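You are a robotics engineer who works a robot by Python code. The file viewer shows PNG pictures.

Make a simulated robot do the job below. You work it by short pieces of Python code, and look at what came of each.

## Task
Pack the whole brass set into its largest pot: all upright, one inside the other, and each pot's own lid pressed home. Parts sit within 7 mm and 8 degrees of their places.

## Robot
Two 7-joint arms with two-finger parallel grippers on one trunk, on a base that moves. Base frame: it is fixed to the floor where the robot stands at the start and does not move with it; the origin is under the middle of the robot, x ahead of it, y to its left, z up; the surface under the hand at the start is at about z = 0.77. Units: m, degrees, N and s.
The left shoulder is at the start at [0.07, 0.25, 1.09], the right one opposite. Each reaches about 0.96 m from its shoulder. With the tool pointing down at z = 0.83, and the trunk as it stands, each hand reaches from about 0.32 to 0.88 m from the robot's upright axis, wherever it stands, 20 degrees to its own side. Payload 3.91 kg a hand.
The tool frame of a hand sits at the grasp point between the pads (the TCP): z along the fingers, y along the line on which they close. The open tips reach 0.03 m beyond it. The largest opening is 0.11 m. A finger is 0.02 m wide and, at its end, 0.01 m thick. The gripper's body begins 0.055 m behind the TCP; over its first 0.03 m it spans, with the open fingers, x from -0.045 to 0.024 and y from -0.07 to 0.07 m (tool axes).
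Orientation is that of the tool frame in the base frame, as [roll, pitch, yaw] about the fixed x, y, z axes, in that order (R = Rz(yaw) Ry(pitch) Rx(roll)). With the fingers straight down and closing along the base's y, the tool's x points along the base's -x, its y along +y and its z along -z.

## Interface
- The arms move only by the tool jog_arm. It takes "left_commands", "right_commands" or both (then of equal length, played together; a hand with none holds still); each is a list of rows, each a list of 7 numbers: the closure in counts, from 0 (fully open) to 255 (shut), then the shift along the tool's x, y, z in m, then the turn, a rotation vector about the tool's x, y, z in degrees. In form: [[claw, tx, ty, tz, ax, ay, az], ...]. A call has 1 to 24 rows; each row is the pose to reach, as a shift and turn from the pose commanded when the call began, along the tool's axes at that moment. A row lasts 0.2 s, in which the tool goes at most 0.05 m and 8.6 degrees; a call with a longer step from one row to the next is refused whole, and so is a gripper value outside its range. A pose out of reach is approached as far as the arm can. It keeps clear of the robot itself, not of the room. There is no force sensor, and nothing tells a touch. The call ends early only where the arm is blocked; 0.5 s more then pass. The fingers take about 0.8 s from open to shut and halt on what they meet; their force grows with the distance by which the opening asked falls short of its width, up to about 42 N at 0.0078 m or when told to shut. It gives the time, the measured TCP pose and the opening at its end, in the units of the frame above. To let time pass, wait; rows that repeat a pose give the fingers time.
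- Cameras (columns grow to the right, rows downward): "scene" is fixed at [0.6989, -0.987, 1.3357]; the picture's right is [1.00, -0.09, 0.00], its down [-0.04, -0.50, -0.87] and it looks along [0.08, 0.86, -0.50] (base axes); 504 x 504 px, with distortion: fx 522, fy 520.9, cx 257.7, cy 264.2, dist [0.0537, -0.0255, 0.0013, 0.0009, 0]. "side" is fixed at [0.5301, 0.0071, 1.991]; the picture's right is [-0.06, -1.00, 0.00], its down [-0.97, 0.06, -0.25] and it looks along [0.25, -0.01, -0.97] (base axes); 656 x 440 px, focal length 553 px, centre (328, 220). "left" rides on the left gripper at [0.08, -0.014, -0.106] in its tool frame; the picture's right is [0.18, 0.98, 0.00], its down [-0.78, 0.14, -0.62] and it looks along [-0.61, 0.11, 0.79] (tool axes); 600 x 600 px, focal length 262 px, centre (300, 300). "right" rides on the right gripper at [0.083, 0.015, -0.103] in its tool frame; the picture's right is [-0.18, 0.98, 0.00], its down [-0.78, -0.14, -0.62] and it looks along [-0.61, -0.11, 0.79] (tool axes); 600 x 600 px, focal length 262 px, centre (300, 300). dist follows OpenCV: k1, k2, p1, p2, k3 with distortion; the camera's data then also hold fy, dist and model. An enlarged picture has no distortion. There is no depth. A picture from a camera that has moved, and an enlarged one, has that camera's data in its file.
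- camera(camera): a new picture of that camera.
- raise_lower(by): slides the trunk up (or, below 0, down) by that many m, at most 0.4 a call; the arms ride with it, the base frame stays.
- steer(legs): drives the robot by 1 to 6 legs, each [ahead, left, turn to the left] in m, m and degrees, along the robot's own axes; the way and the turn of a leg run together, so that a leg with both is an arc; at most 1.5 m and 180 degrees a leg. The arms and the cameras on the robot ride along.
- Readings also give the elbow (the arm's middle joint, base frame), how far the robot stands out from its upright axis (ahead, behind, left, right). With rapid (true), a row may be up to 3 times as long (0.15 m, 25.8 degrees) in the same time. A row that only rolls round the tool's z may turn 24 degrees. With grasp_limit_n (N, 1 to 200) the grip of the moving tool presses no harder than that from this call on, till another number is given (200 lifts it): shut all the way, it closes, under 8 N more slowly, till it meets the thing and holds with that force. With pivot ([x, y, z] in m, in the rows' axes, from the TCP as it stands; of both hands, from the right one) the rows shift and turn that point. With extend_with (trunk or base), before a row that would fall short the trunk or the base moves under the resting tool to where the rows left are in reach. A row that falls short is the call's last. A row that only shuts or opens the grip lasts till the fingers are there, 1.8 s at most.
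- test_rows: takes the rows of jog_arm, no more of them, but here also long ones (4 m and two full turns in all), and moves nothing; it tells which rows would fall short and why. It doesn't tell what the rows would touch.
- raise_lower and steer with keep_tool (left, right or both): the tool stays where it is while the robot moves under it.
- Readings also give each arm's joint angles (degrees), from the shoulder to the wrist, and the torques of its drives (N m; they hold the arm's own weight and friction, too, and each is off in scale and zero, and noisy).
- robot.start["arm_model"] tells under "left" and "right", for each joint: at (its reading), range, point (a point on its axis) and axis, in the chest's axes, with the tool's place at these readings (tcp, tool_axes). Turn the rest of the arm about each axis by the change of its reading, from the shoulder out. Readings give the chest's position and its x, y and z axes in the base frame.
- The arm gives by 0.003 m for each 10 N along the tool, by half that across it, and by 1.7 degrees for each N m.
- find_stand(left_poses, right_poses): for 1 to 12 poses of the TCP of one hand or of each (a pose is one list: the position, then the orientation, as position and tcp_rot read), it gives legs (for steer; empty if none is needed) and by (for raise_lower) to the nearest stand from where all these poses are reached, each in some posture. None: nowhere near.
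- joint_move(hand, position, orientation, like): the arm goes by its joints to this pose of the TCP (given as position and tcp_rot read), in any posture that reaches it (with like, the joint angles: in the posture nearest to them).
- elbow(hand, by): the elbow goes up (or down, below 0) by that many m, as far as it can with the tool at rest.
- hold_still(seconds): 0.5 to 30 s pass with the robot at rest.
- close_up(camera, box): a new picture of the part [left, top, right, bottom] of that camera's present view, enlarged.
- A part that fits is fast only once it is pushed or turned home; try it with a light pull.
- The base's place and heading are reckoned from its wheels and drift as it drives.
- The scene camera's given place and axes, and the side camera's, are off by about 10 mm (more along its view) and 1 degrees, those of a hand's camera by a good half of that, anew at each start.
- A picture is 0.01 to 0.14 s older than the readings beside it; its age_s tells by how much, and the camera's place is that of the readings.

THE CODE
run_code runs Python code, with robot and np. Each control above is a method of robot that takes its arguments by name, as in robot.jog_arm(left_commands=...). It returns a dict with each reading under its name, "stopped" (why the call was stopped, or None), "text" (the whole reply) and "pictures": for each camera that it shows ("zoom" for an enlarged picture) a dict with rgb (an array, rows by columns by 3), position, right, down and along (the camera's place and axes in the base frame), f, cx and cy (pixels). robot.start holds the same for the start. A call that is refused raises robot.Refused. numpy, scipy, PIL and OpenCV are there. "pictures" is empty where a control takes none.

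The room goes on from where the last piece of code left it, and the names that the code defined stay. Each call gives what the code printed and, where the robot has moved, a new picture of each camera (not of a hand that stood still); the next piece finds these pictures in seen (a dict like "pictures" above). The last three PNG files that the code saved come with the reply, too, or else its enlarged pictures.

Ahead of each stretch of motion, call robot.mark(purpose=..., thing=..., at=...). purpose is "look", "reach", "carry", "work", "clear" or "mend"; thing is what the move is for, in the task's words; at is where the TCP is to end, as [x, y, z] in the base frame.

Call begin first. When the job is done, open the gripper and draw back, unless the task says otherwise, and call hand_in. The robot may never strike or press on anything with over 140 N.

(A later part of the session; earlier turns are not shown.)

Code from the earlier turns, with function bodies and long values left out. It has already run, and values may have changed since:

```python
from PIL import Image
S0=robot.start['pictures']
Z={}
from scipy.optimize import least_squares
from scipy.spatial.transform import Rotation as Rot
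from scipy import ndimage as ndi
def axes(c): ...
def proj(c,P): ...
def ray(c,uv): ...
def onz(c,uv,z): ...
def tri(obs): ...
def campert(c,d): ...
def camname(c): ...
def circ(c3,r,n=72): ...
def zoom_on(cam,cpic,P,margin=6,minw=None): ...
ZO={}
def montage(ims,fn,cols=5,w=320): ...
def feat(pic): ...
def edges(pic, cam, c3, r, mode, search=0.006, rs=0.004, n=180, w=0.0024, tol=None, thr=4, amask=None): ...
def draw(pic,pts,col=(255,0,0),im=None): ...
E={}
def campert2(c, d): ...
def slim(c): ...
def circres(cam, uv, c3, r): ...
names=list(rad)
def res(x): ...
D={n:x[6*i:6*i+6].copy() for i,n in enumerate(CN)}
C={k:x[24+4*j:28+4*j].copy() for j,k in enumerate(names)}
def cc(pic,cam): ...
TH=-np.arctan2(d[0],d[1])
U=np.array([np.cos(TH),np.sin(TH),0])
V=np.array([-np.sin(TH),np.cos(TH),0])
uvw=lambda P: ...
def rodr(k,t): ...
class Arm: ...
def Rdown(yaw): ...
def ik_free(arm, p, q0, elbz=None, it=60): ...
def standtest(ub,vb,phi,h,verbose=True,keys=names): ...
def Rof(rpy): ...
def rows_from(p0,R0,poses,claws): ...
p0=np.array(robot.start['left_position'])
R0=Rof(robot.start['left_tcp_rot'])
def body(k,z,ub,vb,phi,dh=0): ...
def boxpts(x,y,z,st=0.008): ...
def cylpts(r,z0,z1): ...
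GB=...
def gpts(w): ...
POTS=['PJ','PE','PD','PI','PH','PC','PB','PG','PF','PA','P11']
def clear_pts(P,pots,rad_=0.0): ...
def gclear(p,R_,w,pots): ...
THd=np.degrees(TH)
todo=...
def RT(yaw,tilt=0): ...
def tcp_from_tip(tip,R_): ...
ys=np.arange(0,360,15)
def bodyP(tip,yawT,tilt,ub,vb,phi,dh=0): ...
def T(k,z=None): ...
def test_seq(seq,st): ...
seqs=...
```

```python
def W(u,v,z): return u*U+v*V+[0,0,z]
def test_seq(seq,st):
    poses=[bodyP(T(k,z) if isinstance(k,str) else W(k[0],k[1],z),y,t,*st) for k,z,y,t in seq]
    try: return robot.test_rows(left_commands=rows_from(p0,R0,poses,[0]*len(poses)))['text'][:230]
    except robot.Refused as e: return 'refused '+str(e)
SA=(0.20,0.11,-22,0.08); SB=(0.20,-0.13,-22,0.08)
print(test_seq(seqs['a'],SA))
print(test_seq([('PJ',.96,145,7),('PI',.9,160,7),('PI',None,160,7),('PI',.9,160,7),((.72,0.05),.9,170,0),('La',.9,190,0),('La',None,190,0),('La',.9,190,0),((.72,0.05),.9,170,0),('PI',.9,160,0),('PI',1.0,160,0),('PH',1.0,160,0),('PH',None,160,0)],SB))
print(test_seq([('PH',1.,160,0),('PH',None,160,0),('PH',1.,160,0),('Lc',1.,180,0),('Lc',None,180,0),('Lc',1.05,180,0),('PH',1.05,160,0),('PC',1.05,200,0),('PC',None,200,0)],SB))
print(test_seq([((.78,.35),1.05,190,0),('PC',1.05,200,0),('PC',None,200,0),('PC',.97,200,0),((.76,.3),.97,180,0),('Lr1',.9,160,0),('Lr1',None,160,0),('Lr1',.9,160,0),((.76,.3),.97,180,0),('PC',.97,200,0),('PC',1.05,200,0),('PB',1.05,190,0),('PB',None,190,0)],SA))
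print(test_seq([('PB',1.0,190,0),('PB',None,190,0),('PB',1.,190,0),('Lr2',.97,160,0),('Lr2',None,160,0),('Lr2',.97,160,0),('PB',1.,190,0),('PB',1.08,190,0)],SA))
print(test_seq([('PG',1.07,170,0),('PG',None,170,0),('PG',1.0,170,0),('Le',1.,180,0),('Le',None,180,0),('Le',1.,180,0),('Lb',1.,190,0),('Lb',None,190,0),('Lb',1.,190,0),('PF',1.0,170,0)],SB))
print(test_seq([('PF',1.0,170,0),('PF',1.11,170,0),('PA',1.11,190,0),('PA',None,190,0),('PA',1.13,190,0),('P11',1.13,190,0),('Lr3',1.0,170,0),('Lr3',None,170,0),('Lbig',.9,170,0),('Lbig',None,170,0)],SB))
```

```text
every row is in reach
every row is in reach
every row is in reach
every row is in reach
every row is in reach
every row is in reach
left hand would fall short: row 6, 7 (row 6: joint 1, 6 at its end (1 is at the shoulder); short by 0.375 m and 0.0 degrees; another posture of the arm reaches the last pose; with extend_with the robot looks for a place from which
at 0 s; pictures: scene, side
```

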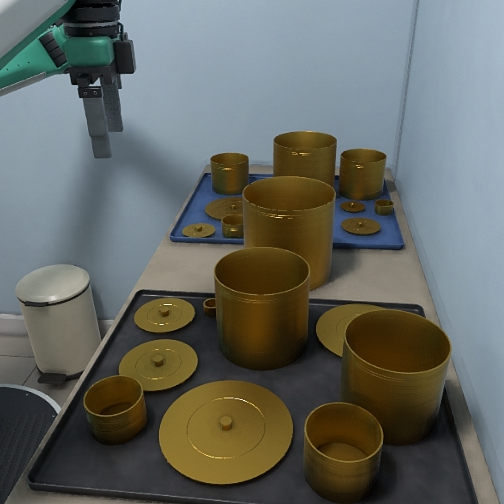

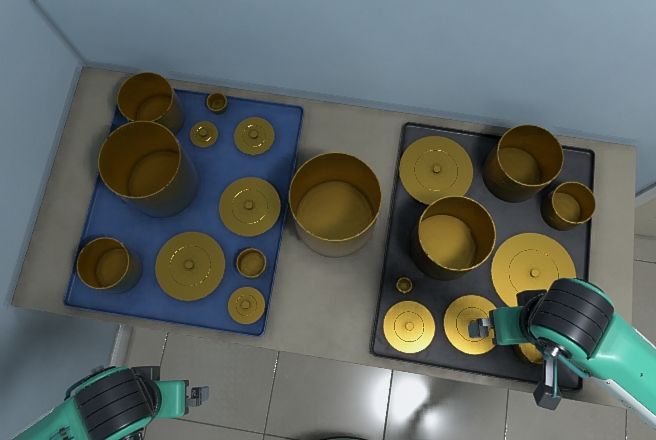

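```python
LAST=robot.start
def leg_to(ub,vb,phi,cur):
    # cur: true (x,y,heading deg) of the base in my world frame
    tgt=ub*U+vb*V; th=np.radians(THd+phi-cur[2]); h=np.radians(cur[2])
    d=np.array([[np.cos(h),np.sin(h)],[-np.sin(h),np.cos(h)]])@(tgt[:2]-cur[:2])
    Vm=np.eye(2) if abs(th)<1e-4 else np.array([[np.sin(th)/th,-(1-np.cos(th))/th],[(1-np.cos(th))/th,np.sin(th)/th]])
    a=np.linalg.solve(Vm,d); return [float(a[0]),float(a[1]),float(np.degrees(th))]
leg=leg_to(0.20,0.11,-22,np.array([0,0,0.])); print(leg)
robot.mark(purpose='reach',thing='smallest brass pot',at=[0.685,-0.16,0.815])
r=robot.raise_lower(by=0.08); print(r['text'])
r=robot.steer(legs=[leg]); print(r['text']); LAST=r
```

```text
[0.19279377540628098, 0.1284938540660319, -34.25599139821209]
t: 1.6
left_position: [0.491, 0.2678, 1.2012]
left_tcp_rot: [180.0, -0.2, 179.9]
left_width: 0.11
left_joint angles: [102.0, 52.6, -69.4, 110.6, 108.9, -115.0, 63.6]
left_joint torques: [18.06, -2.32, 7.71, -2.63, 0.04, -0.24, -0.02]
left_elbow: [0.3202, 0.5557, 1.2319]
right_position: [0.5611, -0.2711, 1.2461]
right_tcp_rot: [179.9, -0.2, 180.0]
right_width: 0.1099
right_joint angles: [110.2, 46.3, -77.5, 93.9, -72.8, 115.3, -126.8]
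right_joint torques: [18.69, -3.63, 8.66, -3.98, 0.37, 0.21, -0.07]
right_elbow: [0.3411, -0.5234, 1.2752]
trunk travel left (down, up): [-0.605, 0.335]
robot x, y, heading: [0.0004, 0.0002, -0.1]
stands out: [0.618, 0.29, 0.637, 0.605]
chest position: [0.0049, 0.0002, 1.1712]
chest axes: [[1.0, 0.0, -0.0039], [0.0, 1.0, 0.0], [0.0039, 0.0, 1.0]]
t: 4.2
left_position: [0.7712, 0.0174, 1.2031]
left_tcp_rot: [180.0, -0.1, 146.4]
left_width: 0.11
left_joint angles: [102.2, 52.5, -69.3, 110.6, 109.1, -115.1, 63.8]
left_joint torques: [17.71, -1.84, 7.26, -2.67, -0.05, -0.12, -0.08]
left_elbow: [0.7932, 0.3517, 1.2325]
right_position: [0.5332, -0.4702, 1.2466]
right_tcp_rot: [-180.0, -0.1, 146.4]
right_width: 0.1099
right_joint angles: [110.2, 46.2, -77.5, 94.0, -72.7, 115.4, -126.7]
right_joint torques: [18.18, -3.44, 8.37, -4.54, 0.23, 0.17, -0.2]
right_elbow: [0.2114, -0.5596, 1.2718]
trunk travel left (down, up): [-0.606, 0.334]
robot x, y, heading: [0.215, 0.0656, -33.6]
stands out: [0.617, 0.29, 0.637, 0.605]
chest position: [0.2215, 0.0633, 1.1696]
chest axes: [[0.8331, -0.5532, -0.0035], [0.5532, 0.8331, -0.0001], [0.0029, -0.0018, 1.0]]
at 4 s; pictures: scene, right, left, side
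```

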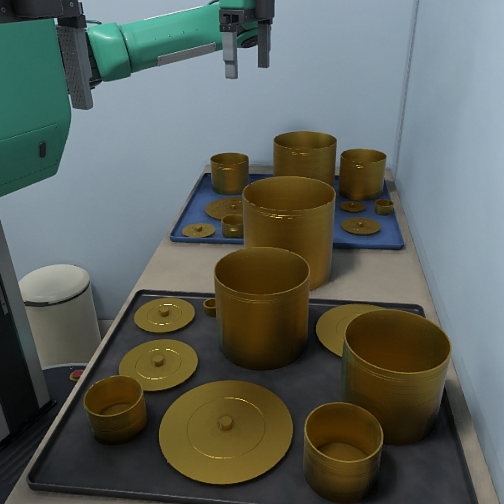

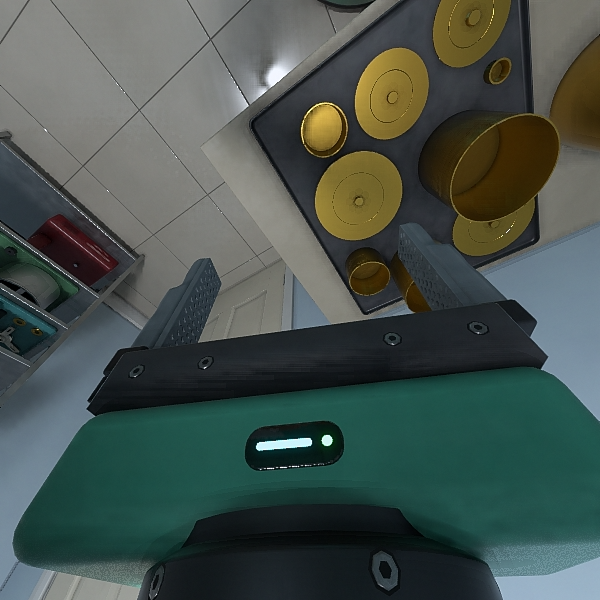

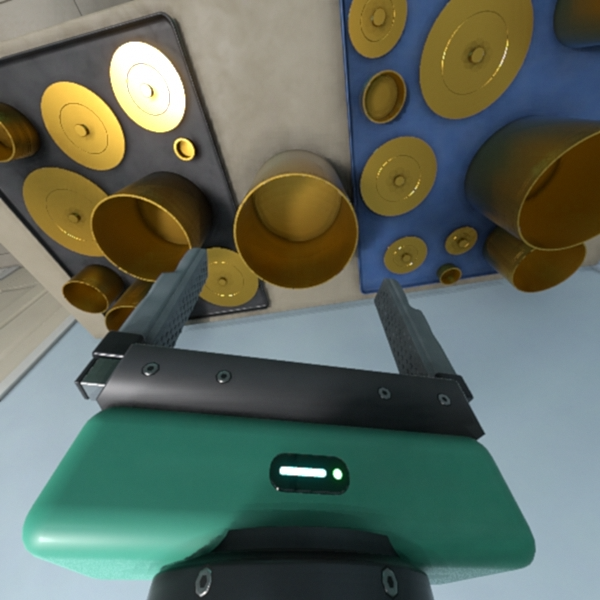

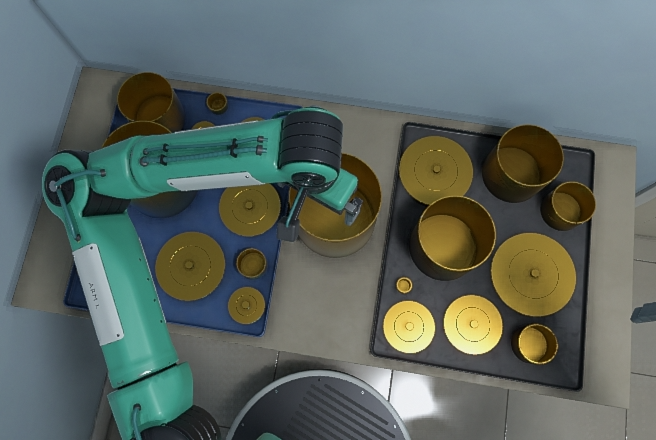

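```python
def pose_of(r,h='left'): return np.array(r[h+'_position']),Rof(r[h+'_tcp_rot'])
def setpose(pic,pos,A):
    c={k:pic[k] for k in ('f','cx','cy','fy','dist') if k in pic}; c['position']=np.array(pos); c['right'],c['down'],c['along']=A; return c
def circle_of(k): return C[k][:3],C[k][3],('step' if k[0]=='L' else 'ridge')
def pnp(obs,pos,A,prior=None):
    # obs: list of (pic,key,uv)
    base=dict(position=pos,right=A[0],down=A[1],along=A[2],f=1,cx=0,cy=0)
    def f(d):
        c=campert2(base,d); A2=np.array([c['right'],c['down'],c['along']])
        r=[circres(setpose(p,c['position'],A2),uv[::max(1,len(uv)//40)],C[k][:3],C[k][3])/0.5 for p,k,uv in obs]
        r.append(d/np.array(prior or [.01]*3+[.02]*3)); return np.concatenate(r)
    s=least_squares(f,np.zeros(6),x_scale=0.01); s=least_squares(f,s.x,x_scale=0.01,loss='cauchy')
    c=campert2(base,s.x); cov=np.linalg.inv(s.jac.T@s.jac)
    return c['position'],np.array([c['right'],c['down'],c['along']]),np.median(np.abs(s.fun[:-6]))*0.5,np.sqrt(np.diag(cov))
def grab(cam,full,pos,A,keys,search=0.006,minpts=40):
    obs=[]; cp=setpose(full,pos,A)
    for k in keys:
        c3,r_,mode=circle_of(k)
        try: z=zoom_on(cam,cp,circ(c3,r_+search))
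        except Exception as e: print(k,e); continue
        o=edges(z,setpose(z,pos,A),c3,r_,mode,search=search,rs=0.0015)
        if o is not None and len(o[1])>=minpts: obs.append((z,k,o[1]))
        print(k,None if o is None else (np.round((o[0]-C[k][[0,1,3]])*1000,1),len(o[1])),end='; ')
    print(); return obs
VIEWS=[]
for h in ('left','right'):
    c=campert2(S0[h],D[h]); VIEWS.append(dict(cam=h,stand=0,read=pose_of(robot.start,h),nom=slim(S0[h]),pos=c['position'],A=axes(c),obs=[(ZO[a,k],k,E[a,k]) for a,k in E if a==h]))
for h,keys in (('left',['Lr1','Lr2','Lbig','PJ','PF','Lr3','P11','La','PD','Le','Lb','Lc','Ld','PE','PH']),('right',['PI','Lr2','Lbig','Lr1','PJ','PF','PH','Lr3'])):
    full=seen[h]; c=campert2(full,D[h])
    obs=grab(h,full,c['position'],axes(c),keys,search=0.012)
    pos,A,e,sg=pnp(obs,c['position'],axes(c)); print(h,np.round(pos-c['position'],4),np.round(Rot.from_matrix(A.T@axes(c)).as_rotvec(degrees=True),2),e,sg)
    VIEWS.append(dict(cam=h,stand=1,read=pose_of(LAST,h),nom=slim(full),pos=pos,A=A,obs=obs))
print('shelf',uvw(onz(setpose(seen['right'],pos,A),[(140,258),(5,135)],0.0)))
Z['f1']=robot.close_up(camera='scene',box=[205,5,289,89])['pictures']['zoom']
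Z['f2']=robot.close_up(camera='left',box=[120,230,240,350])['pictures']['zoom']
Z['f3']=robot.close_up(camera='left',box=[355,265,475,385])['pictures']['zoom']
```

```text
Lr1 'rgb'
Lr2 'rgb'
Lbig 'rgb'
PJ 'rgb'
PF 'rgb'
Lr3 'rgb'
P11 'rgb'
La 'rgb'
PD 'rgb'
Le 'rgb'
Lb 'rgb'
Lc 'rgb'
Ld 'rgb'
PE 'rgb'
PH 'rgb'

numpy/_core/fromnumeric.py:3860: RuntimeWarning: Mean of empty slice.
  return _methods._mean(a, axis=axis, dtype=dtype,
numpy/_core/_methods.py:144: RuntimeWarning: invalid value encountered in scalar divide
  ret = ret.dtype.type(ret / rcount)
left [0. 0. 0.] [-0.  0.  0.] nan [0.01 0.01 0.01 0.02 0.02 0.02]
PI 'rgb'
Lr2 'rgb'
Lbig 'rgb'
Lr1 'rgb'
PJ 'rgb'
PF 'rgb'
PH 'rgb'
Lr3 'rgb'

right [0. 0. 0.] [-0. -0.  0.] nan [0.01 0.01 0.01 0.02 0.02 0.02]
shelf [[ 0.702 -1.478  0.   ]
 [-0.003 -1.466  0.   ]]
at 4 s; pictures: 095_zoom.png, 096_zoom.png, 097_zoom.png
```

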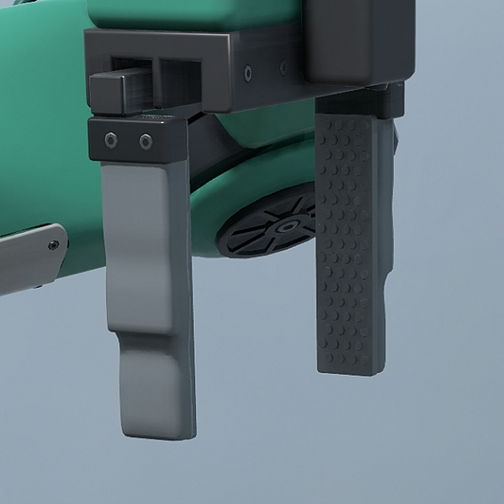

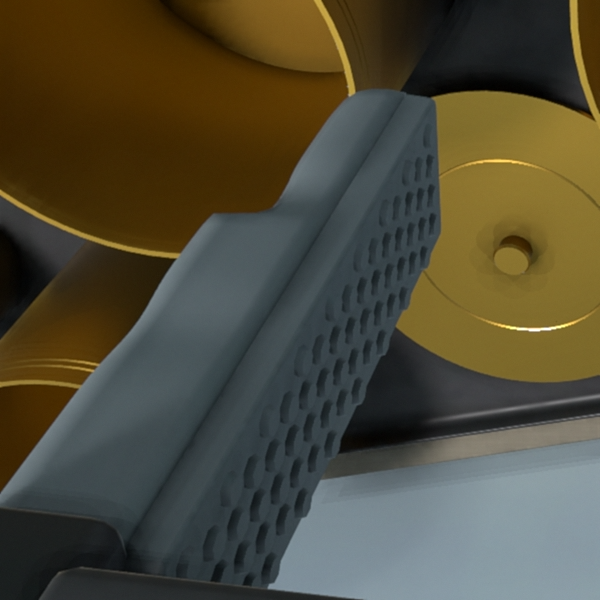

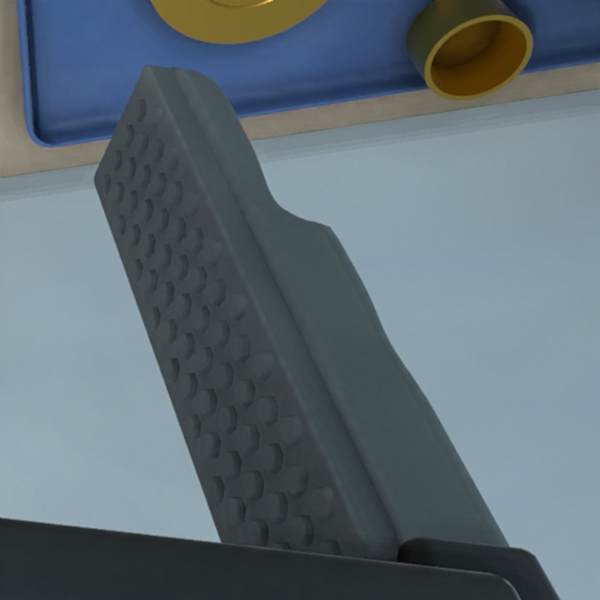

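```python
VIEWS=VIEWS[:2]
def setpose(pic,pos,A):
    c={k:pic[k] for k in ('f','cx','cy','fy','dist','rgb') if k in pic}; c['position']=np.array(pos); c['right'],c['down'],c['along']=A; return c
for h,keys in (('left',['Lr1','Lr2','Lbig','PJ','PF','Lr3','P11','La','PD','Le','Lb','Lc','Ld','PE','PH']),('right',['PI','Lr2','Lbig','Lr1','PJ','PF','PH','Lr3'])):
    full=seen[h]; c=campert2(full,D[h])
    obs=grab(h,full,c['position'],axes(c),keys,search=0.012)
    pos,A,e,sg=pnp(obs,c['position'],axes(c)); print(h,np.round(pos-c['position'],4),np.round(Rot.from_matrix(A.T@axes(c)).as_rotvec(degrees=True),2),e,sg)
    VIEWS.append(dict(cam=h,stand=1,read=pose_of(LAST,h),nom=slim(full),pos=pos,A=A,obs=obs))
montage([draw(p,uv) for v in VIEWS[2:] for p,k,uv in v['obs']],'m1.png',cols=6,w=260)
```

```text
Lr1 (array([ 3.3, -2. ,  0.2]), 180); Lr2 (array([ 3.5, -2. ,  0.1]), 180); Lbig (array([ 3.8, -1.8,  0.1]), 127); PJ (array([ 3.3, -2. ,  0. ]), 128); PF (array([ 3.3, -2.5,  0. ]), 137); Lr3 (array([ 3.9, -2.1,  0.4]), 101); P11 (array([ 3.1, -2. ,  0.3]), 180); La (array([ 2.8, -1.6,  0.1]), 116); PD (array([ 3. , -1.5,  0. ]), 180); Le (array([ 3.3, -1.3,  0.3]), 180); Lb (array([ 2.8, -1.2,  0.3]), 136); Lc (array([ 4.1, -1. ,  0.2]), 180); Ld (array([ 4.2, -0.5,  0.2]), 180); PE (array([ 4.6, -0.4,  0.1]), 180); PH (array([ 3.8, -2.1, -0.1]), 178); 
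left [-0.0018  0.0025 -0.0008] [-0.07  0.13 -0.08] 0.20380013357737886 [5.19993335e-05 7.19501977e-05 3.00347000e-05 1.29713097e-04
 7.18458186e-05 4.94808083e-05]
PI (array([ 0.9, -1.7, -0. ]), 180); Lr2 (array([ 0.6, -1.6, -0.1]), 180); Lbig (array([ 0.8, -1.2, -0. ]), 180); Lr1 (array([ 0.3, -1.6, -0.1]), 111); PJ (array([ 0.2, -1.4, -0. ]), 180); PF (array([ 0.3, -1.2, -0. ]), 179); PH (array([ 1. , -0.9,  0. ]), 180); Lr3 (array([ 0.6, -0.7,  0. ]), 117); 
right [-0.0004  0.0019  0.0005] [-0.01  0.05 -0.13] 0.08919299718418737 [9.83052132e-05 1.01628240e-04 7.82562658e-05 1.67485343e-04
 1.55162856e-04 1.16882412e-04]
at 4 s; pictures: m1.png
```

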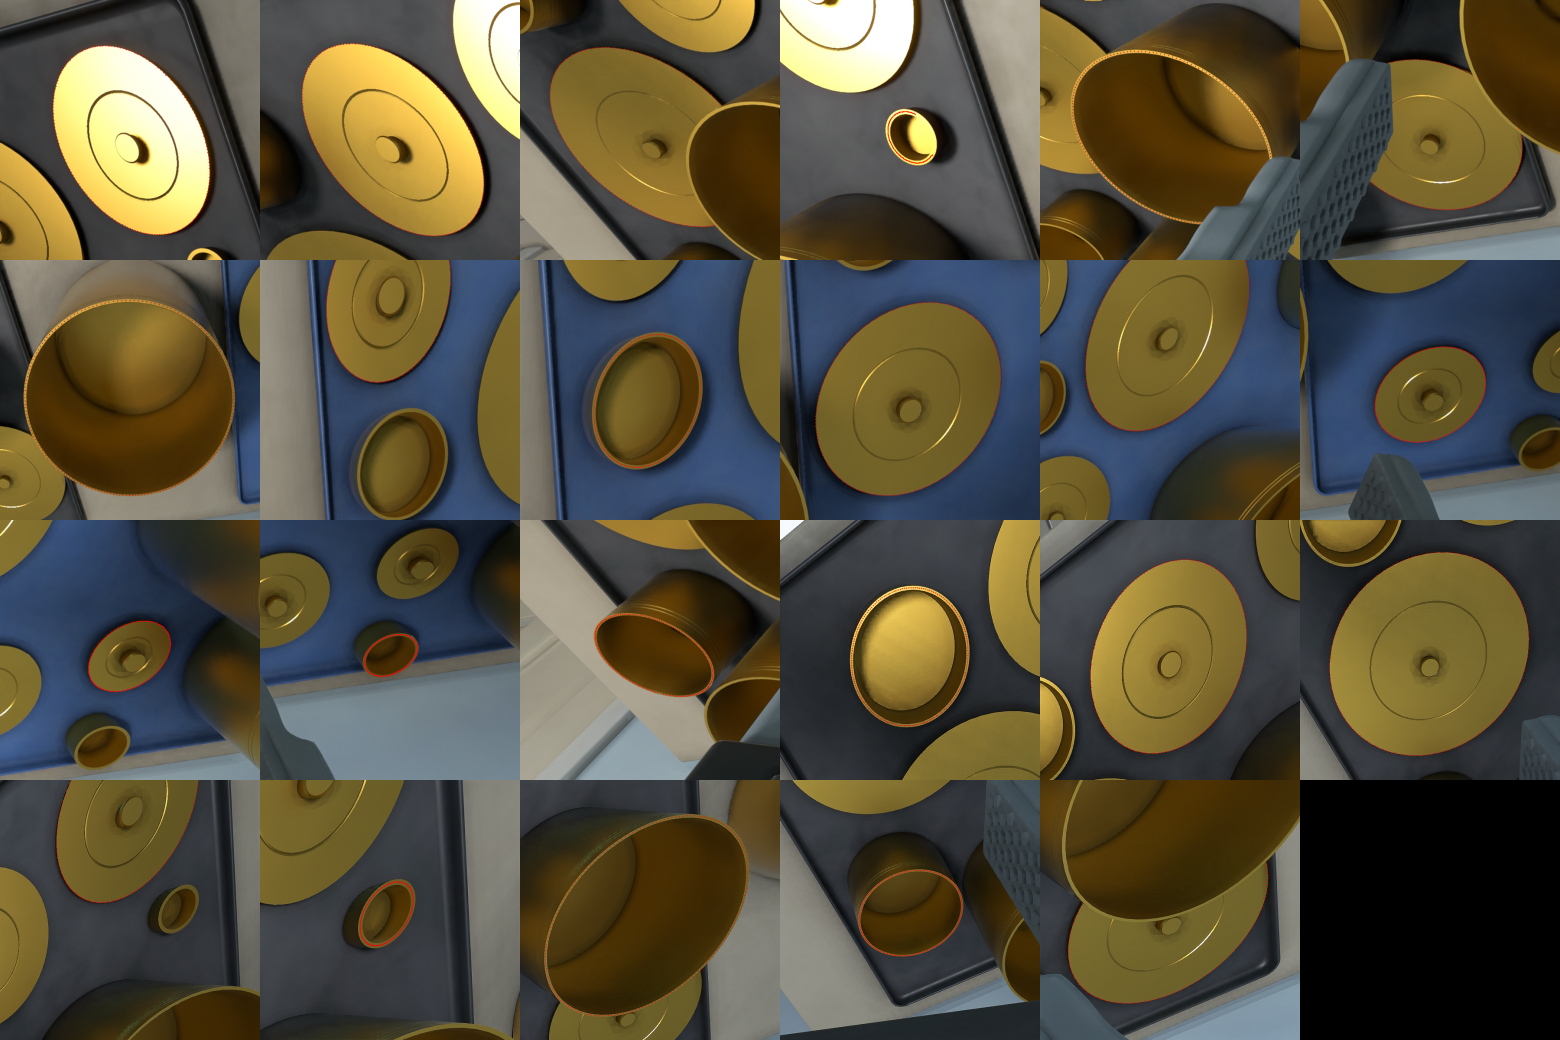

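```python
from scipy.sparse import lil_matrix
FIX={}
for n in ('side','scene'):
    c=campert2(S0[n],D[n]); FIX[n]=dict(cam=n,pos=c['position'],A=axes(c),obs=[(ZO[a,k],k,E[a,k]) for a,k in E if a==n])
def pert(pos,A,d): return pos+d[:3]@A, Rot.from_rotvec(d[3:6]).as_matrix().T@A
def sfm(views):
    nv=len(views); ob=[(i,slim(p),names.index(k),uv[::max(1,len(uv)//20)]) for i,v in enumerate(views) for p,k,uv in v['obs']]
    c0=np.array([C[k] for k in names]); L=[j for j,k in enumerate(names) if k[0]=='L']
    def f(x):
        PA=[pert(v['pos'],v['A'],x[6*i:6*i+6]) for i,v in enumerate(views)]; Cc=c0+x[6*nv:].reshape(-1,4)
        r=[circres(setpose(p,*PA[i]),uv,Cc[j,:3],Cc[j,3])/0.3 for i,p,j,uv in ob]
        r.append((Cc[L,2]-c0[L,2].mean())/0.0001); r.append(x[6*nv:]/0.005)
        return np.concatenate(r)
    x=np.zeros(6*nv+4*len(names))
    for it in range(3):
        r0=f(x); w=1/np.sqrt(1+r0**2/4); J=np.array([(f(x+1e-6*e)-r0)/1e-6 for e in np.eye(len(x))]).T
        x=x-np.linalg.lstsq(J*w[:,None],r0*w,rcond=None)[0]
    for i,v in enumerate(views): v['pos'],v['A']=pert(v['pos'],v['A'],x[6*i:6*i+6])
    for j,k in enumerate(names): C[k]=c0[j]+x[6*nv:].reshape(-1,4)[j]
    print('median px',np.median(np.abs(f(x)))*0.3,'max shift mm',np.abs(x[6*nv:]).max()*1000)
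sfm(list(FIX.values())+VIEWS)
for k in names: print(k,np.round(C[k],4))
XN={}
for h in ('left','right'):
    vs=[v for v in VIEWS if v['cam']==h]
    t=[v['read'][1].T@(v['nom']['position']-v['read'][0]) for v in vs]; A=[axes(v['nom'])@v['read'][1] for v in vs]
    print(h,np.round(t,4)); XN[h]=(np.mean(t,0),Rot.from_matrix(np.array(A)).mean().as_matrix()); print(XN[h][1].round(4))
```

```text
median px 0.1213034426299142 max shift mm 0.15550449866208188
Lbig [ 0.6959 -0.4491  0.7742  0.093 ]
Lr3 [ 0.95   -0.2592  0.7744  0.0855]
Lb [0.7577 0.3127 0.7746 0.078 ]
Le [0.888  0.1767 0.7745 0.0705]
Lr2 [ 0.5937 -0.3025  0.7743  0.0629]
Lr1 [ 0.5966 -0.1634  0.7744  0.0555]
Lc [1.0616 0.1623 0.7746 0.048 ]
La [0.6625 0.1885 0.7746 0.0404]
Ld [1.0731 0.282  0.7747 0.0329]
P11 [ 0.8503 -0.0178  0.9449  0.0911]
PA [0.957  0.3787 0.9312 0.0836]
PF [ 0.769  -0.2574  0.9128  0.0761]
PG [ 0.9314 -0.435   0.8946  0.0686]
PB [1.124  0.3895 0.8771 0.0611]
PC [0.7583 0.4737 0.8591 0.0536]
PH [ 0.8367 -0.5347  0.8405  0.0461]
PI [ 0.5443 -0.4193  0.8225  0.0386]
PD [0.7508 0.1717 0.8048 0.031 ]
PE [1.1463 0.2474 0.7938 0.0227]
PJ [ 0.6854 -0.1595  0.7886  0.0152]
left [[ 0.0817 -0.0162 -0.106 ]
 [ 0.078  -0.0146 -0.1066]]
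[[ 1.793e-01  9.838e-01 -6.000e-04]
 [-7.755e-01  1.410e-01 -6.154e-01]
 [-6.054e-01  1.108e-01  7.882e-01]]
right [[ 0.084   0.0146 -0.1046]
 [ 0.0836  0.0157 -0.1046]]
[[-1.779e-01  9.841e-01  3.000e-04]
 [-7.749e-01 -1.398e-01 -6.165e-01]
 [-6.066e-01 -1.099e-01  7.874e-01]]
at 4 s; pictures: none, as the robot has not moved
```

```python
tipobs=[(Z['f2'],(436,98),(.01,-.055,.03)),(Z['f2'],(441,233),(-.01,-.055,.03)),(Z['f3'],(146,66),(.01,.055,.03)),(Z['f3'],(94,179),(-.01,.055,.03))]
scobs=[((319,372),(.01,.055,.03)),((372,376),(-.01,.055,.03)),((196,438),(-.01,-.055,.03))]
def tool_from_cam(pos,A,X):
    R_=A.T@X[1]; return pos-R_@X[0],R_
v2=VIEWS[2]
def f(x,show=False):
    X=pert(np.array([0.08,-0.014,-0.106]),XN['left'][1],x[:6]); r=[]
    hw=x[6]; gap=x[7]
    fix=lambda P: np.array([np.sign(P[0])*hw,np.sign(P[1])*gap,P[2]])
    for pic,uv,P in tipobs: r+=list((proj(setpose(pic,*X),fix(P))[0]-uv)/2.0)
    p,R_=tool_from_cam(v2['pos'],v2['A'],X)
    for uv,P in scobs: r+=list((proj(setpose(Z['f1'],FIX['scene']['pos'],FIX['scene']['A']),p+R_@fix(P))[0]-uv)/2.0)
    for v in VIEWS:
        if v['cam']=='left':
            p,R_=tool_from_cam(v['pos'],v['A'],X); r+=list((R_[:2,2]-v['read'][1][:2,2])/np.radians(0.08))
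            if show: print(np.round(p,4),np.round(Rot.from_matrix(R_).as_euler('xyz',degrees=True),2),v['read'][0],np.round(Rot.from_matrix(v['read'][1]).as_euler('xyz',degrees=True),2))
    r+=[(hw-.01)/.001,(gap-.055)/.0003]
    if show: print(np.round(r,1)); print(X[0],np.degrees(x[3:6]),hw,gap)
    return np.array(r)
s=least_squares(f,np.r_[np.zeros(6),.01,.055],x_scale=0.01); f(s.x,True)
print(np.sqrt(np.diag(np.linalg.inv(s.jac.T@s.jac))))
XL=pert(np.array([0.08,-0.014,-0.106]),XN['left'][1],s.x[:6])
```

```text
[0.4956 0.2683 1.1168] [ 1.7998e+02 -7.0000e-02  1.7977e+02] [0.4906 0.2679 1.1229] [ 1.800e+02 -1.000e-01  1.799e+02]
[0.7775 0.0165 1.1968] [-1.7999e+02 -1.3000e-01  1.4608e+02] [0.7712 0.0174 1.2031] [ 1.800e+02 -1.000e-01  1.464e+02]
[ 0.6  0.5  0.6 -0.3 -0.3 -0.3 -0.9  0.4 -1.  -0.2 -0.2 -0.  -0.5 -0.8
  0.4  0.2 -0.4  0.1 -0.3  2.9]
[ 0.09291269 -0.01558825 -0.11101493] [-0.72706925  0.27990518 -0.10795857] 0.009695676271113 0.0558817240438047
[0.00035382 0.00020886 0.00031329 0.0009862  0.00188971 0.00197606
 0.00013856 0.00014442]
at 4 s; pictures: none, as the robot has not moved
```

```python
class St: pass
G=St()
p_,R_=tool_from_cam(v2['pos'],v2['A'],XL)
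G.yaw=np.degrees(np.arctan2(R_[1,0],R_[0,0]))-THd; G.tilt=0.; G.w=0.11
G.tip=p_+0.03*R_[:,2]          # where the tip is believed to be (world)
G.pots=list(POTS); G.held=None; G.off=np.array([0.0063,-0.001,-0.0063]); G.log=[]
def claw(w): return float(np.clip(255*(1-w/0.11),0,255))
def tool_pose(tip,yaw,tilt):
    R_=RT(yaw+THd,tilt); return tcp_from_tip(tip,R_),R_
def plan(wps,vmax=0.044,acc=0.014,endv=None):
    # wps: dict(tip,yaw,tilt,w,r (corner radius),v (speed limit on the way to it, m per row))
    S=[np.r_[G.tip,G.yaw,G.tilt,G.w]]; rr=[0]; vv=[vmax]
    for w_ in wps:
        pr=S[-1]; S.append(np.r_[w_.get('tip',pr[:3]),w_.get('yaw',pr[3]),w_.get('tilt',pr[4]),w_.get('w',pr[5])]); rr.append(w_.get('r',0.04)); vv.append(w_.get('v',vmax))
    S=np.array(S); wt=np.array([1,1,1,0.0052,0.0052,0.0]); L=np.maximum(np.linalg.norm(np.diff(S,axis=0)*wt,axis=1),1e-6)
    pts=[S[0]]; lim=[vv[1]]
    def add(q,v): pts.extend(q); lim.extend([v]*len(q))
    for i in range(1,len(S)):
        if i<len(S)-1:
            a=min(rr[i],L[i-1]*(0.5 if i>1 else 0.9)); b=min(rr[i],L[i]*(0.5 if i<len(S)-2 else 0.9))
            A_=S[i]+(S[i-1]-S[i])*a/L[i-1]; B_=S[i]+(S[i+1]-S[i])*b/L[i]
            add(list(np.linspace(pts[-1],A_,60)[1:]),vv[i]); t=np.linspace(0,1,30)[1:,None]
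            add(list((1-t)**2*A_+2*t*(1-t)*S[i]+t*t*B_),min(max(vv[i],vv[i+1]),max(0.012,0.9*np.sqrt(acc*max(a,b)*1.6))))
        else: add(list(np.linspace(pts[-1],S[i],60)[1:]),vv[i])
    pts=np.array(pts); ds=np.maximum(np.linalg.norm(np.diff(pts,axis=0)*wt,axis=1),1e-9); v=np.array(lim); v[0]=0.002; v[-1]=0.002
    for i in range(1,len(v)): v[i]=min(v[i],np.sqrt(v[i-1]**2+2*acc*ds[i-1]))
    for i in range(len(v)-2,-1,-1): v[i]=min(v[i],np.sqrt(v[i+1]**2+2*acc*ds[i]))
    t=np.r_[0,np.cumsum(ds/((v[1:]+v[:-1])/2))]; n=max(1,int(np.ceil(t[-1]-0.2)))
    ts=np.linspace(0,t[-1],n+1)[1:]
    return np.array([np.interp(ts,t,pts[:,j]) for j in range(6)]).T
def check(Q,skip=()):
    pots=[k for k in G.pots if k not in skip]; best=(9,); bh=(9,)
    Qd=np.concatenate([np.linspace(a,b,3,endpoint=False) for a,b in zip(np.r_[[np.r_[G.tip,G.yaw,G.tilt,G.w]],Q[:-1]],Q)]+[Q[-1:]])
    for i,q in enumerate(Qd):
        c=gclear(*tool_pose(q[:3],q[3],q[4]),max(q[5],0.016),pots)
        if c[0]<best[0]: best=(round(c[0],4),c[1],i//3)
        if G.held:
            c=clear_pts(np.r_[circ(q[:3]-[0,0,G.held[1]],G.held[0],48),circ(q[:3],G.held[0],48)],pots)
            if c[0]<bh[0]: bh=(round(c[0],4),c[1],i//3)
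    return best,bh
def torows(Q):
    p0,R0=tool_pose(G.tip,G.yaw,G.tilt)
    return rows_from(p0,R0,[tool_pose(q[:3],q[3],q[4]) for q in Q],[claw(q[5]) for q in Q])
def brief(r):
    print('t',r['t'],'stopped',r['stopped'],'pos',r['left_position'],r['left_tcp_rot'],'w',r['left_width'],'\n q',r['left_joint angles'],'elbow',uvw(np.array(r['left_elbow']))[0],'\n tau',r['left_joint torques'])
def run(Q,**kw):
    global LAST
    for i in range(0,len(Q),24):
        q=Q[i:i+24]; r=robot.jog_arm(left_commands=torows(q),**kw); LAST=r
        G.tip=q[-1,:3].copy(); G.yaw,G.tilt,G.w=q[-1,3:6]
        G.log.append((q[-1].copy(),{k:v for k,v in r.items() if k!='pictures'})); brief(r)
        if r['stopped'] or 'short' in r['text']: print(r['text']); break
    return r
def mark(purpose,thing,Q):
    q=Q[-1]; robot.mark(purpose=purpose,thing=thing,at=[round(float(v),4) for v in tool_pose(q[:3],q[3],q[4])[0]-G.off])
def go(wps,purpose,thing,skip=(),dry=False,minc=0.005,pk={},**kw):
    Q=plan(wps,**pk); c=check(Q,skip); print(len(Q),'rows; clearance',c)
    if dry: return Q
    assert c[0][0]>minc and c[1][0]>minc
    if np.linalg.norm(Q[-1,:3]-G.tip)>0.03 and len(Q)<=24:
        t=robot.test_rows(left_commands=torows(Q))['text']; assert t.startswith('every row'),t
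    mark(purpose,thing,Q); return run(Q,**kw)
print(G.tip,G.yaw)
r=go([dict(tip=T('PJ',1.08)+[0.01,0.02,0],yaw=147,tilt=6,w=0.055,r=0.08),dict(tip=T('PJ',0.96),yaw=145,tilt=7,w=0.047)],'reach','smallest brass pot')
print(r['pictures'].keys())
```

```text
[0.77740407 0.01655414 1.16677104] 158.33418976300499
11 rows; clearance ((np.float64(0.0639), 'PF', 11), (9,))
t 7.3 stopped None pos [0.6781, -0.1578, 0.997] [-179.9, 6.9, 133.0] w 0.0475 
 q [92.9, 31.3, -90.8, 115.2, 85.9, -87.0, 70.6] elbow [0.751 0.367 1.19 ] 
 tau [21.52, -0.45, 8.55, -0.53, -0.01, -0.19, -0.1]
dict_keys([])
at 7 s; pictures: scene, left, side
```

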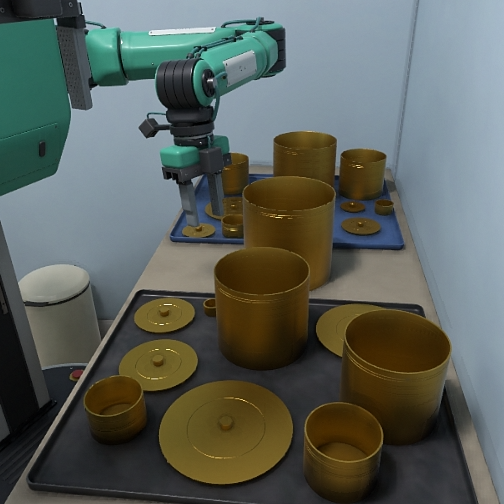

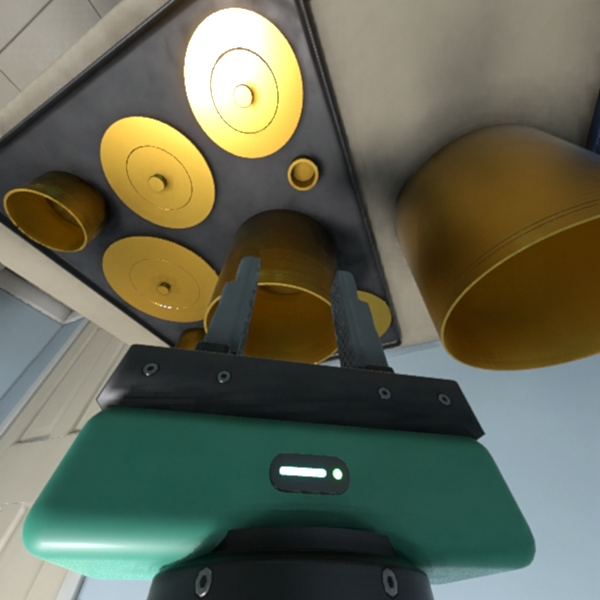

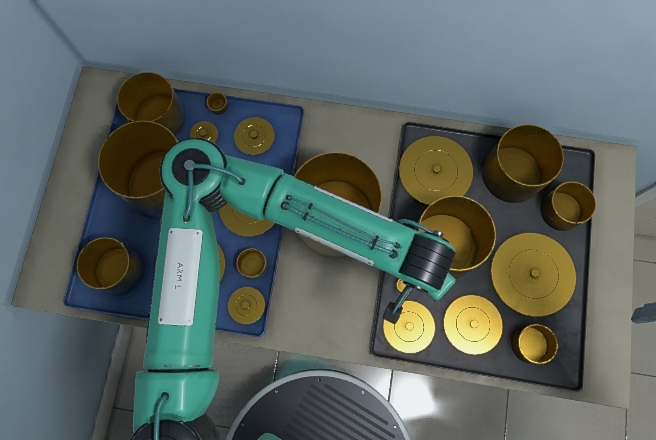

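```python
def cam_from_tool(p,R_,X=None):
    X=X or XL; return p+R_@X[0], X[1]@R_.T
G.static=list(names)
def raybox(o,P,lo,hi):
    d=P-o; d=np.where(np.abs(d)<1e-9,1e-9,d); t1=(lo-o)/d; t2=(hi-o)/d
    tn=np.minimum(t1,t2).max(1); tf=np.maximum(t1,t2).min(1); return (tn<tf)&(tf>0)&(tn<1)
def raycyl(o,P,c,r,z0,z1):
    d=P-o; oc=o[:2]-c[:2]; a=(d[:,:2]**2).sum(1); b=d[:,:2]@oc; disc=b*b-a*(oc@oc-r*r); sq=np.sqrt(np.maximum(disc,0))
    ta=(z0-o[2])/d[:,2]; tb=(z1-o[2])/d[:,2]
    tn=np.maximum((-b-sq)/a,np.minimum(ta,tb)); tf=np.minimum((-b+sq)/a,np.maximum(ta,tb))
    return (disc>0)&(tn<tf)&(tf>0)&(tn<0.999)
def visible(o,P,p,R_,k=None,held=True):
    ot=R_.T@(o-p); Pt=(P-p)@R_; w=LAST['left_width']/2
    hid=raybox(ot,Pt,np.array([-.05,-.07,-.10]),np.array([.027,.07,-.053]))
    for s_ in (1,-1):
        for lo,hi in (([-.012,w-.001,-.01],[.012,w+.013,.032]),([-.012,w-.001,-.06],[.012,w+.02,.004])):
            a_,b_=np.array(lo)*[1,s_,1],np.array(hi)*[1,s_,1]; hid|=raybox(ot,Pt,np.minimum(a_,b_),np.maximum(a_,b_))
    for q in G.pots:
        if q!=k: hid|=raycyl(o,P,C[q],C[q][3]+0.003,0.76,C[q][2]+0.001)
    if G.held and held:
        t=p+0.03*R_[:,2]; hid|=raycyl(o,P,t,G.held[0]+0.003,t[2]-G.held[1],t[2]+0.003)
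    return ~hid
def inview(c,P,m=6):
    uv=proj(c,P); H,W_=c['rgb'].shape[:2]
    return ((P-c['position'])@c['along']>0.02)&(uv[:,0]>m)&(uv[:,0]<W_-m)&(uv[:,1]>m)&(uv[:,1]<H-m)
def locate(keys=None,nmax=6,search=0.005,update=True,show=False,exclude=(),est=None):
    full=robot.camera(camera='left')['pictures']['left']
    p,R_=est or tool_pose(G.tip,G.yaw,G.tilt); pos,A=cam_from_tool(p,R_); cp=setpose(full,pos,A); cand=[]
    for k in (keys or G.static):
        if k in exclude: continue
        P=circ(C[k][:3],C[k][3],180); ok=inview(cp,P)&visible(pos,P,p,R_,k); ok=ndi.binary_erosion(np.tile(ok,3),iterations=3)[180:360]
        d=C[k][:3]-pos; dist=np.linalg.norm(d)
        if ok.mean()>0.3 and -d[2]/dist>0.3: cand.append((dist/ok.mean()**0.5,k,ok,P))
    cand.sort(key=lambda c:c[0]); obs=[]
    for _,k,ok,P in cand[:nmax]:
        z=zoom_on('left',cp,P[ok],margin=14)
        o=edges(z,setpose(z,pos,A),C[k][:3],C[k][3],circle_of(k)[2],search=search,rs=0.001,amask=lambda a:ok*1.0)
        if o is not None and len(o[1])>=0.5*ok.sum(): obs.append((z,k,o[1]))
    if not obs: print('nothing seen'); return None
    pos2,A2,e,sg=pnp(obs,pos,A,prior=[.004]*3+[.004]*3)
    p2,R2=tool_from_cam(pos2,A2,XL); tip=p2+0.03*R2[:,2]
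    per={k:(len(uv),round(float(np.sqrt(np.mean(circres(setpose(z,pos2,A2),uv,C[k][:3],C[k][3])**2))),2)) for z,k,uv in obs}
    rot=Rot.from_matrix(R2@R_.T).as_rotvec(degrees=True)
    print('locate',per,'\n tip',np.round(tip,4),'err mm',np.round((tip-G.tip)*1000,1),'rot',np.round(rot,2),'sig',np.round(sg[:3]*1000,2),'world-read',np.round((p2-LAST['left_position'])*1000,1))
    VIEWS.append(dict(cam='left',stand=G.stand,read=pose_of(LAST),nom=slim(full),pos=pos2,A=A2,obs=obs,cmd=(G.tip.copy(),G.yaw,G.tilt)))
    G.meas=(p2,R2); G.err=tip-G.tip
    if update: G.tip=tip
    if show: montage([draw(z,uv) for z,k,uv in obs],'m1.png',cols=3,w=400)
    return p2,R2
G.stand=1
locate(show=True);
Z['f2b']=robot.close_up(camera='left',box=[220,230,380,390])['pictures']['zoom']; Image.fromarray(Z['f2b']['rgb']).save('m2.png')
```

```text
locate {'PJ': (180, 0.08), 'Lr1': (180, 0.62), 'Lr2': (180, 0.31), 'P11': (71, 0.18), 'PI': (149, 0.3), 'Lbig': (124, 0.24)} 
 tip [ 0.685  -0.1612  0.9605] err mm [-0.4 -1.8  0.5] rot [-0.04  0.22 -0.16] sig [0.07 0.06 0.05] world-read [ 4.5 -0.7 -6.8]
at 7 s; pictures: m1.png, m2.png
```

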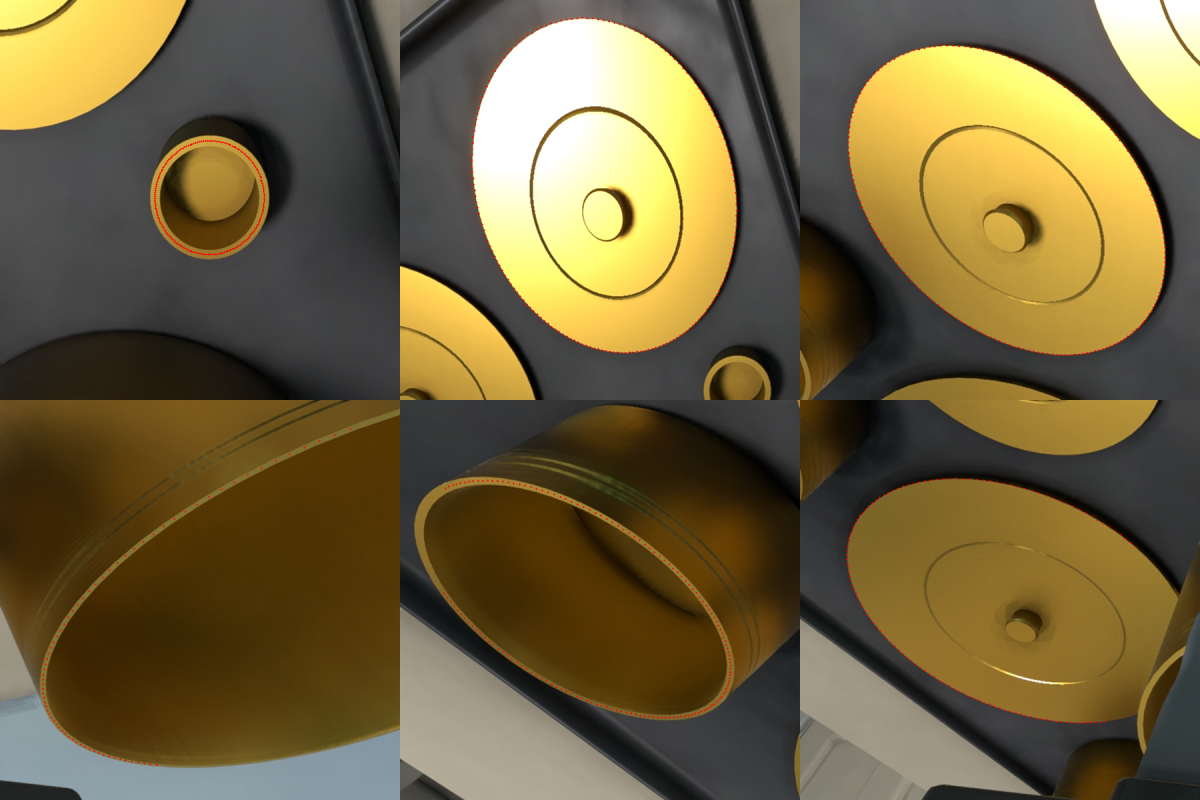

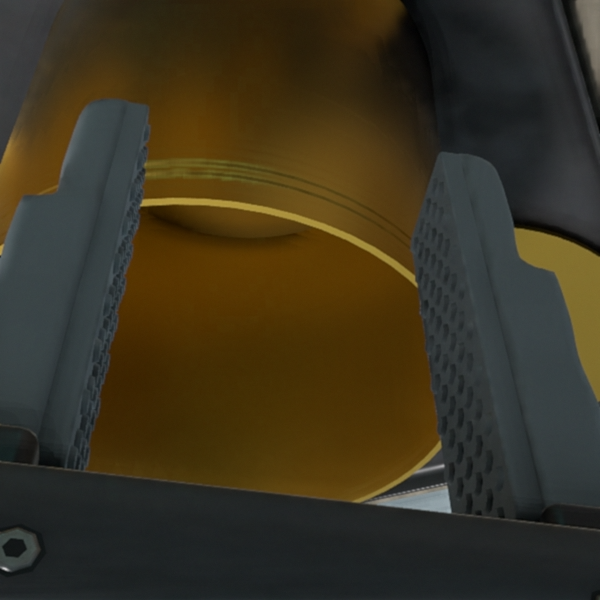

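```python
def fixcam(pic,n): return setpose(pic,FIX[n]['pos'],FIX[n]['A'])
def tipcorners(p,R_,w):
    return np.array([[x,s*y,0.03] for s in (1,-1) for x in (.0097,-.0097) for y in (w/2+.0008,w/2+.0095)])@R_.T+p
p,R_=G.meas; TC=tipcorners(p,R_,0.047)
z=zoom_on('scene',fixcam(S0['scene'],'scene'),TC,margin=10)
im=draw(z,proj(fixcam(z,'scene'),TC)-0.5); 
v=VIEWS[-1]; im2=draw(Z['f2b'],proj(setpose(Z['f2b'],v['pos'],v['A']),TC)-0.5)
montage([im,im2],'m1.png',cols=2,w=700)
# wall thickness
for z_,k,uv in v['obs']:
    if k in ('PJ','PI','P11'):
        cp=setpose(z_,v['pos'],v['A'])
        o=edges(z_,cp,C[k][:3],C[k][3]+.0013,'step',search=.0004,rs=.0006); i=edges(z_,cp,C[k][:3],C[k][3]-.0013,'stepin',search=.0004,rs=.0006)
        print(k,o and o[0],i and i[0])
# knob top: scan height for the circle that stays centred on the lid
for z_,k,uv in v['obs']:
    if k in ('Lr2','Lbig'):
        cp=setpose(z_,v['pos'],v['A']); 
        ims_=[]
        for h in (0.009,0.010,0.011,0.012):
            im=draw(z_,proj(cp,circ(C[k][:3]+[0,0,h],0.008,40))-0.5); c=proj(cp,C[k][:3]+[0,0,.008])[0].astype(int); ims_.append(im[c[1]-75:c[1]+75,c[0]-75:c[0]+75])
        if k=='Lr2': A_=ims_
        else: A_+=ims_
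montage(A_,'m2.png',cols=4,w=380)
ims_=[]
for k in ('PH','PI','PF','P11','PE','PB'):
    z_=ZO['scene',k]; cp=fixcam(z_,'scene'); im=None
    for zz,col in ((0.763,(255,0,0)),(0.767,(0,255,0))): im=draw(z_,proj(cp,circ([C[k][0],C[k][1],zz],C[k][3]+.0013,90))-0.5,col,im)
    ims_.append(im)
montage(ims_,'m3.png',cols=3,w=560)
```

```text
PJ [ 0.68541221 -0.15946978  0.01657132] [ 0.68543479 -0.15949907  0.01386937]
P11 [ 0.85018053 -0.01780764  0.09201171] [ 0.85035092 -0.01769896  0.09015715]
PI [ 0.54434526 -0.41932367  0.03957475] [ 0.5443638  -0.419279    0.03747087]
at 7 s; pictures: m1.png, m2.png, m3.png
```

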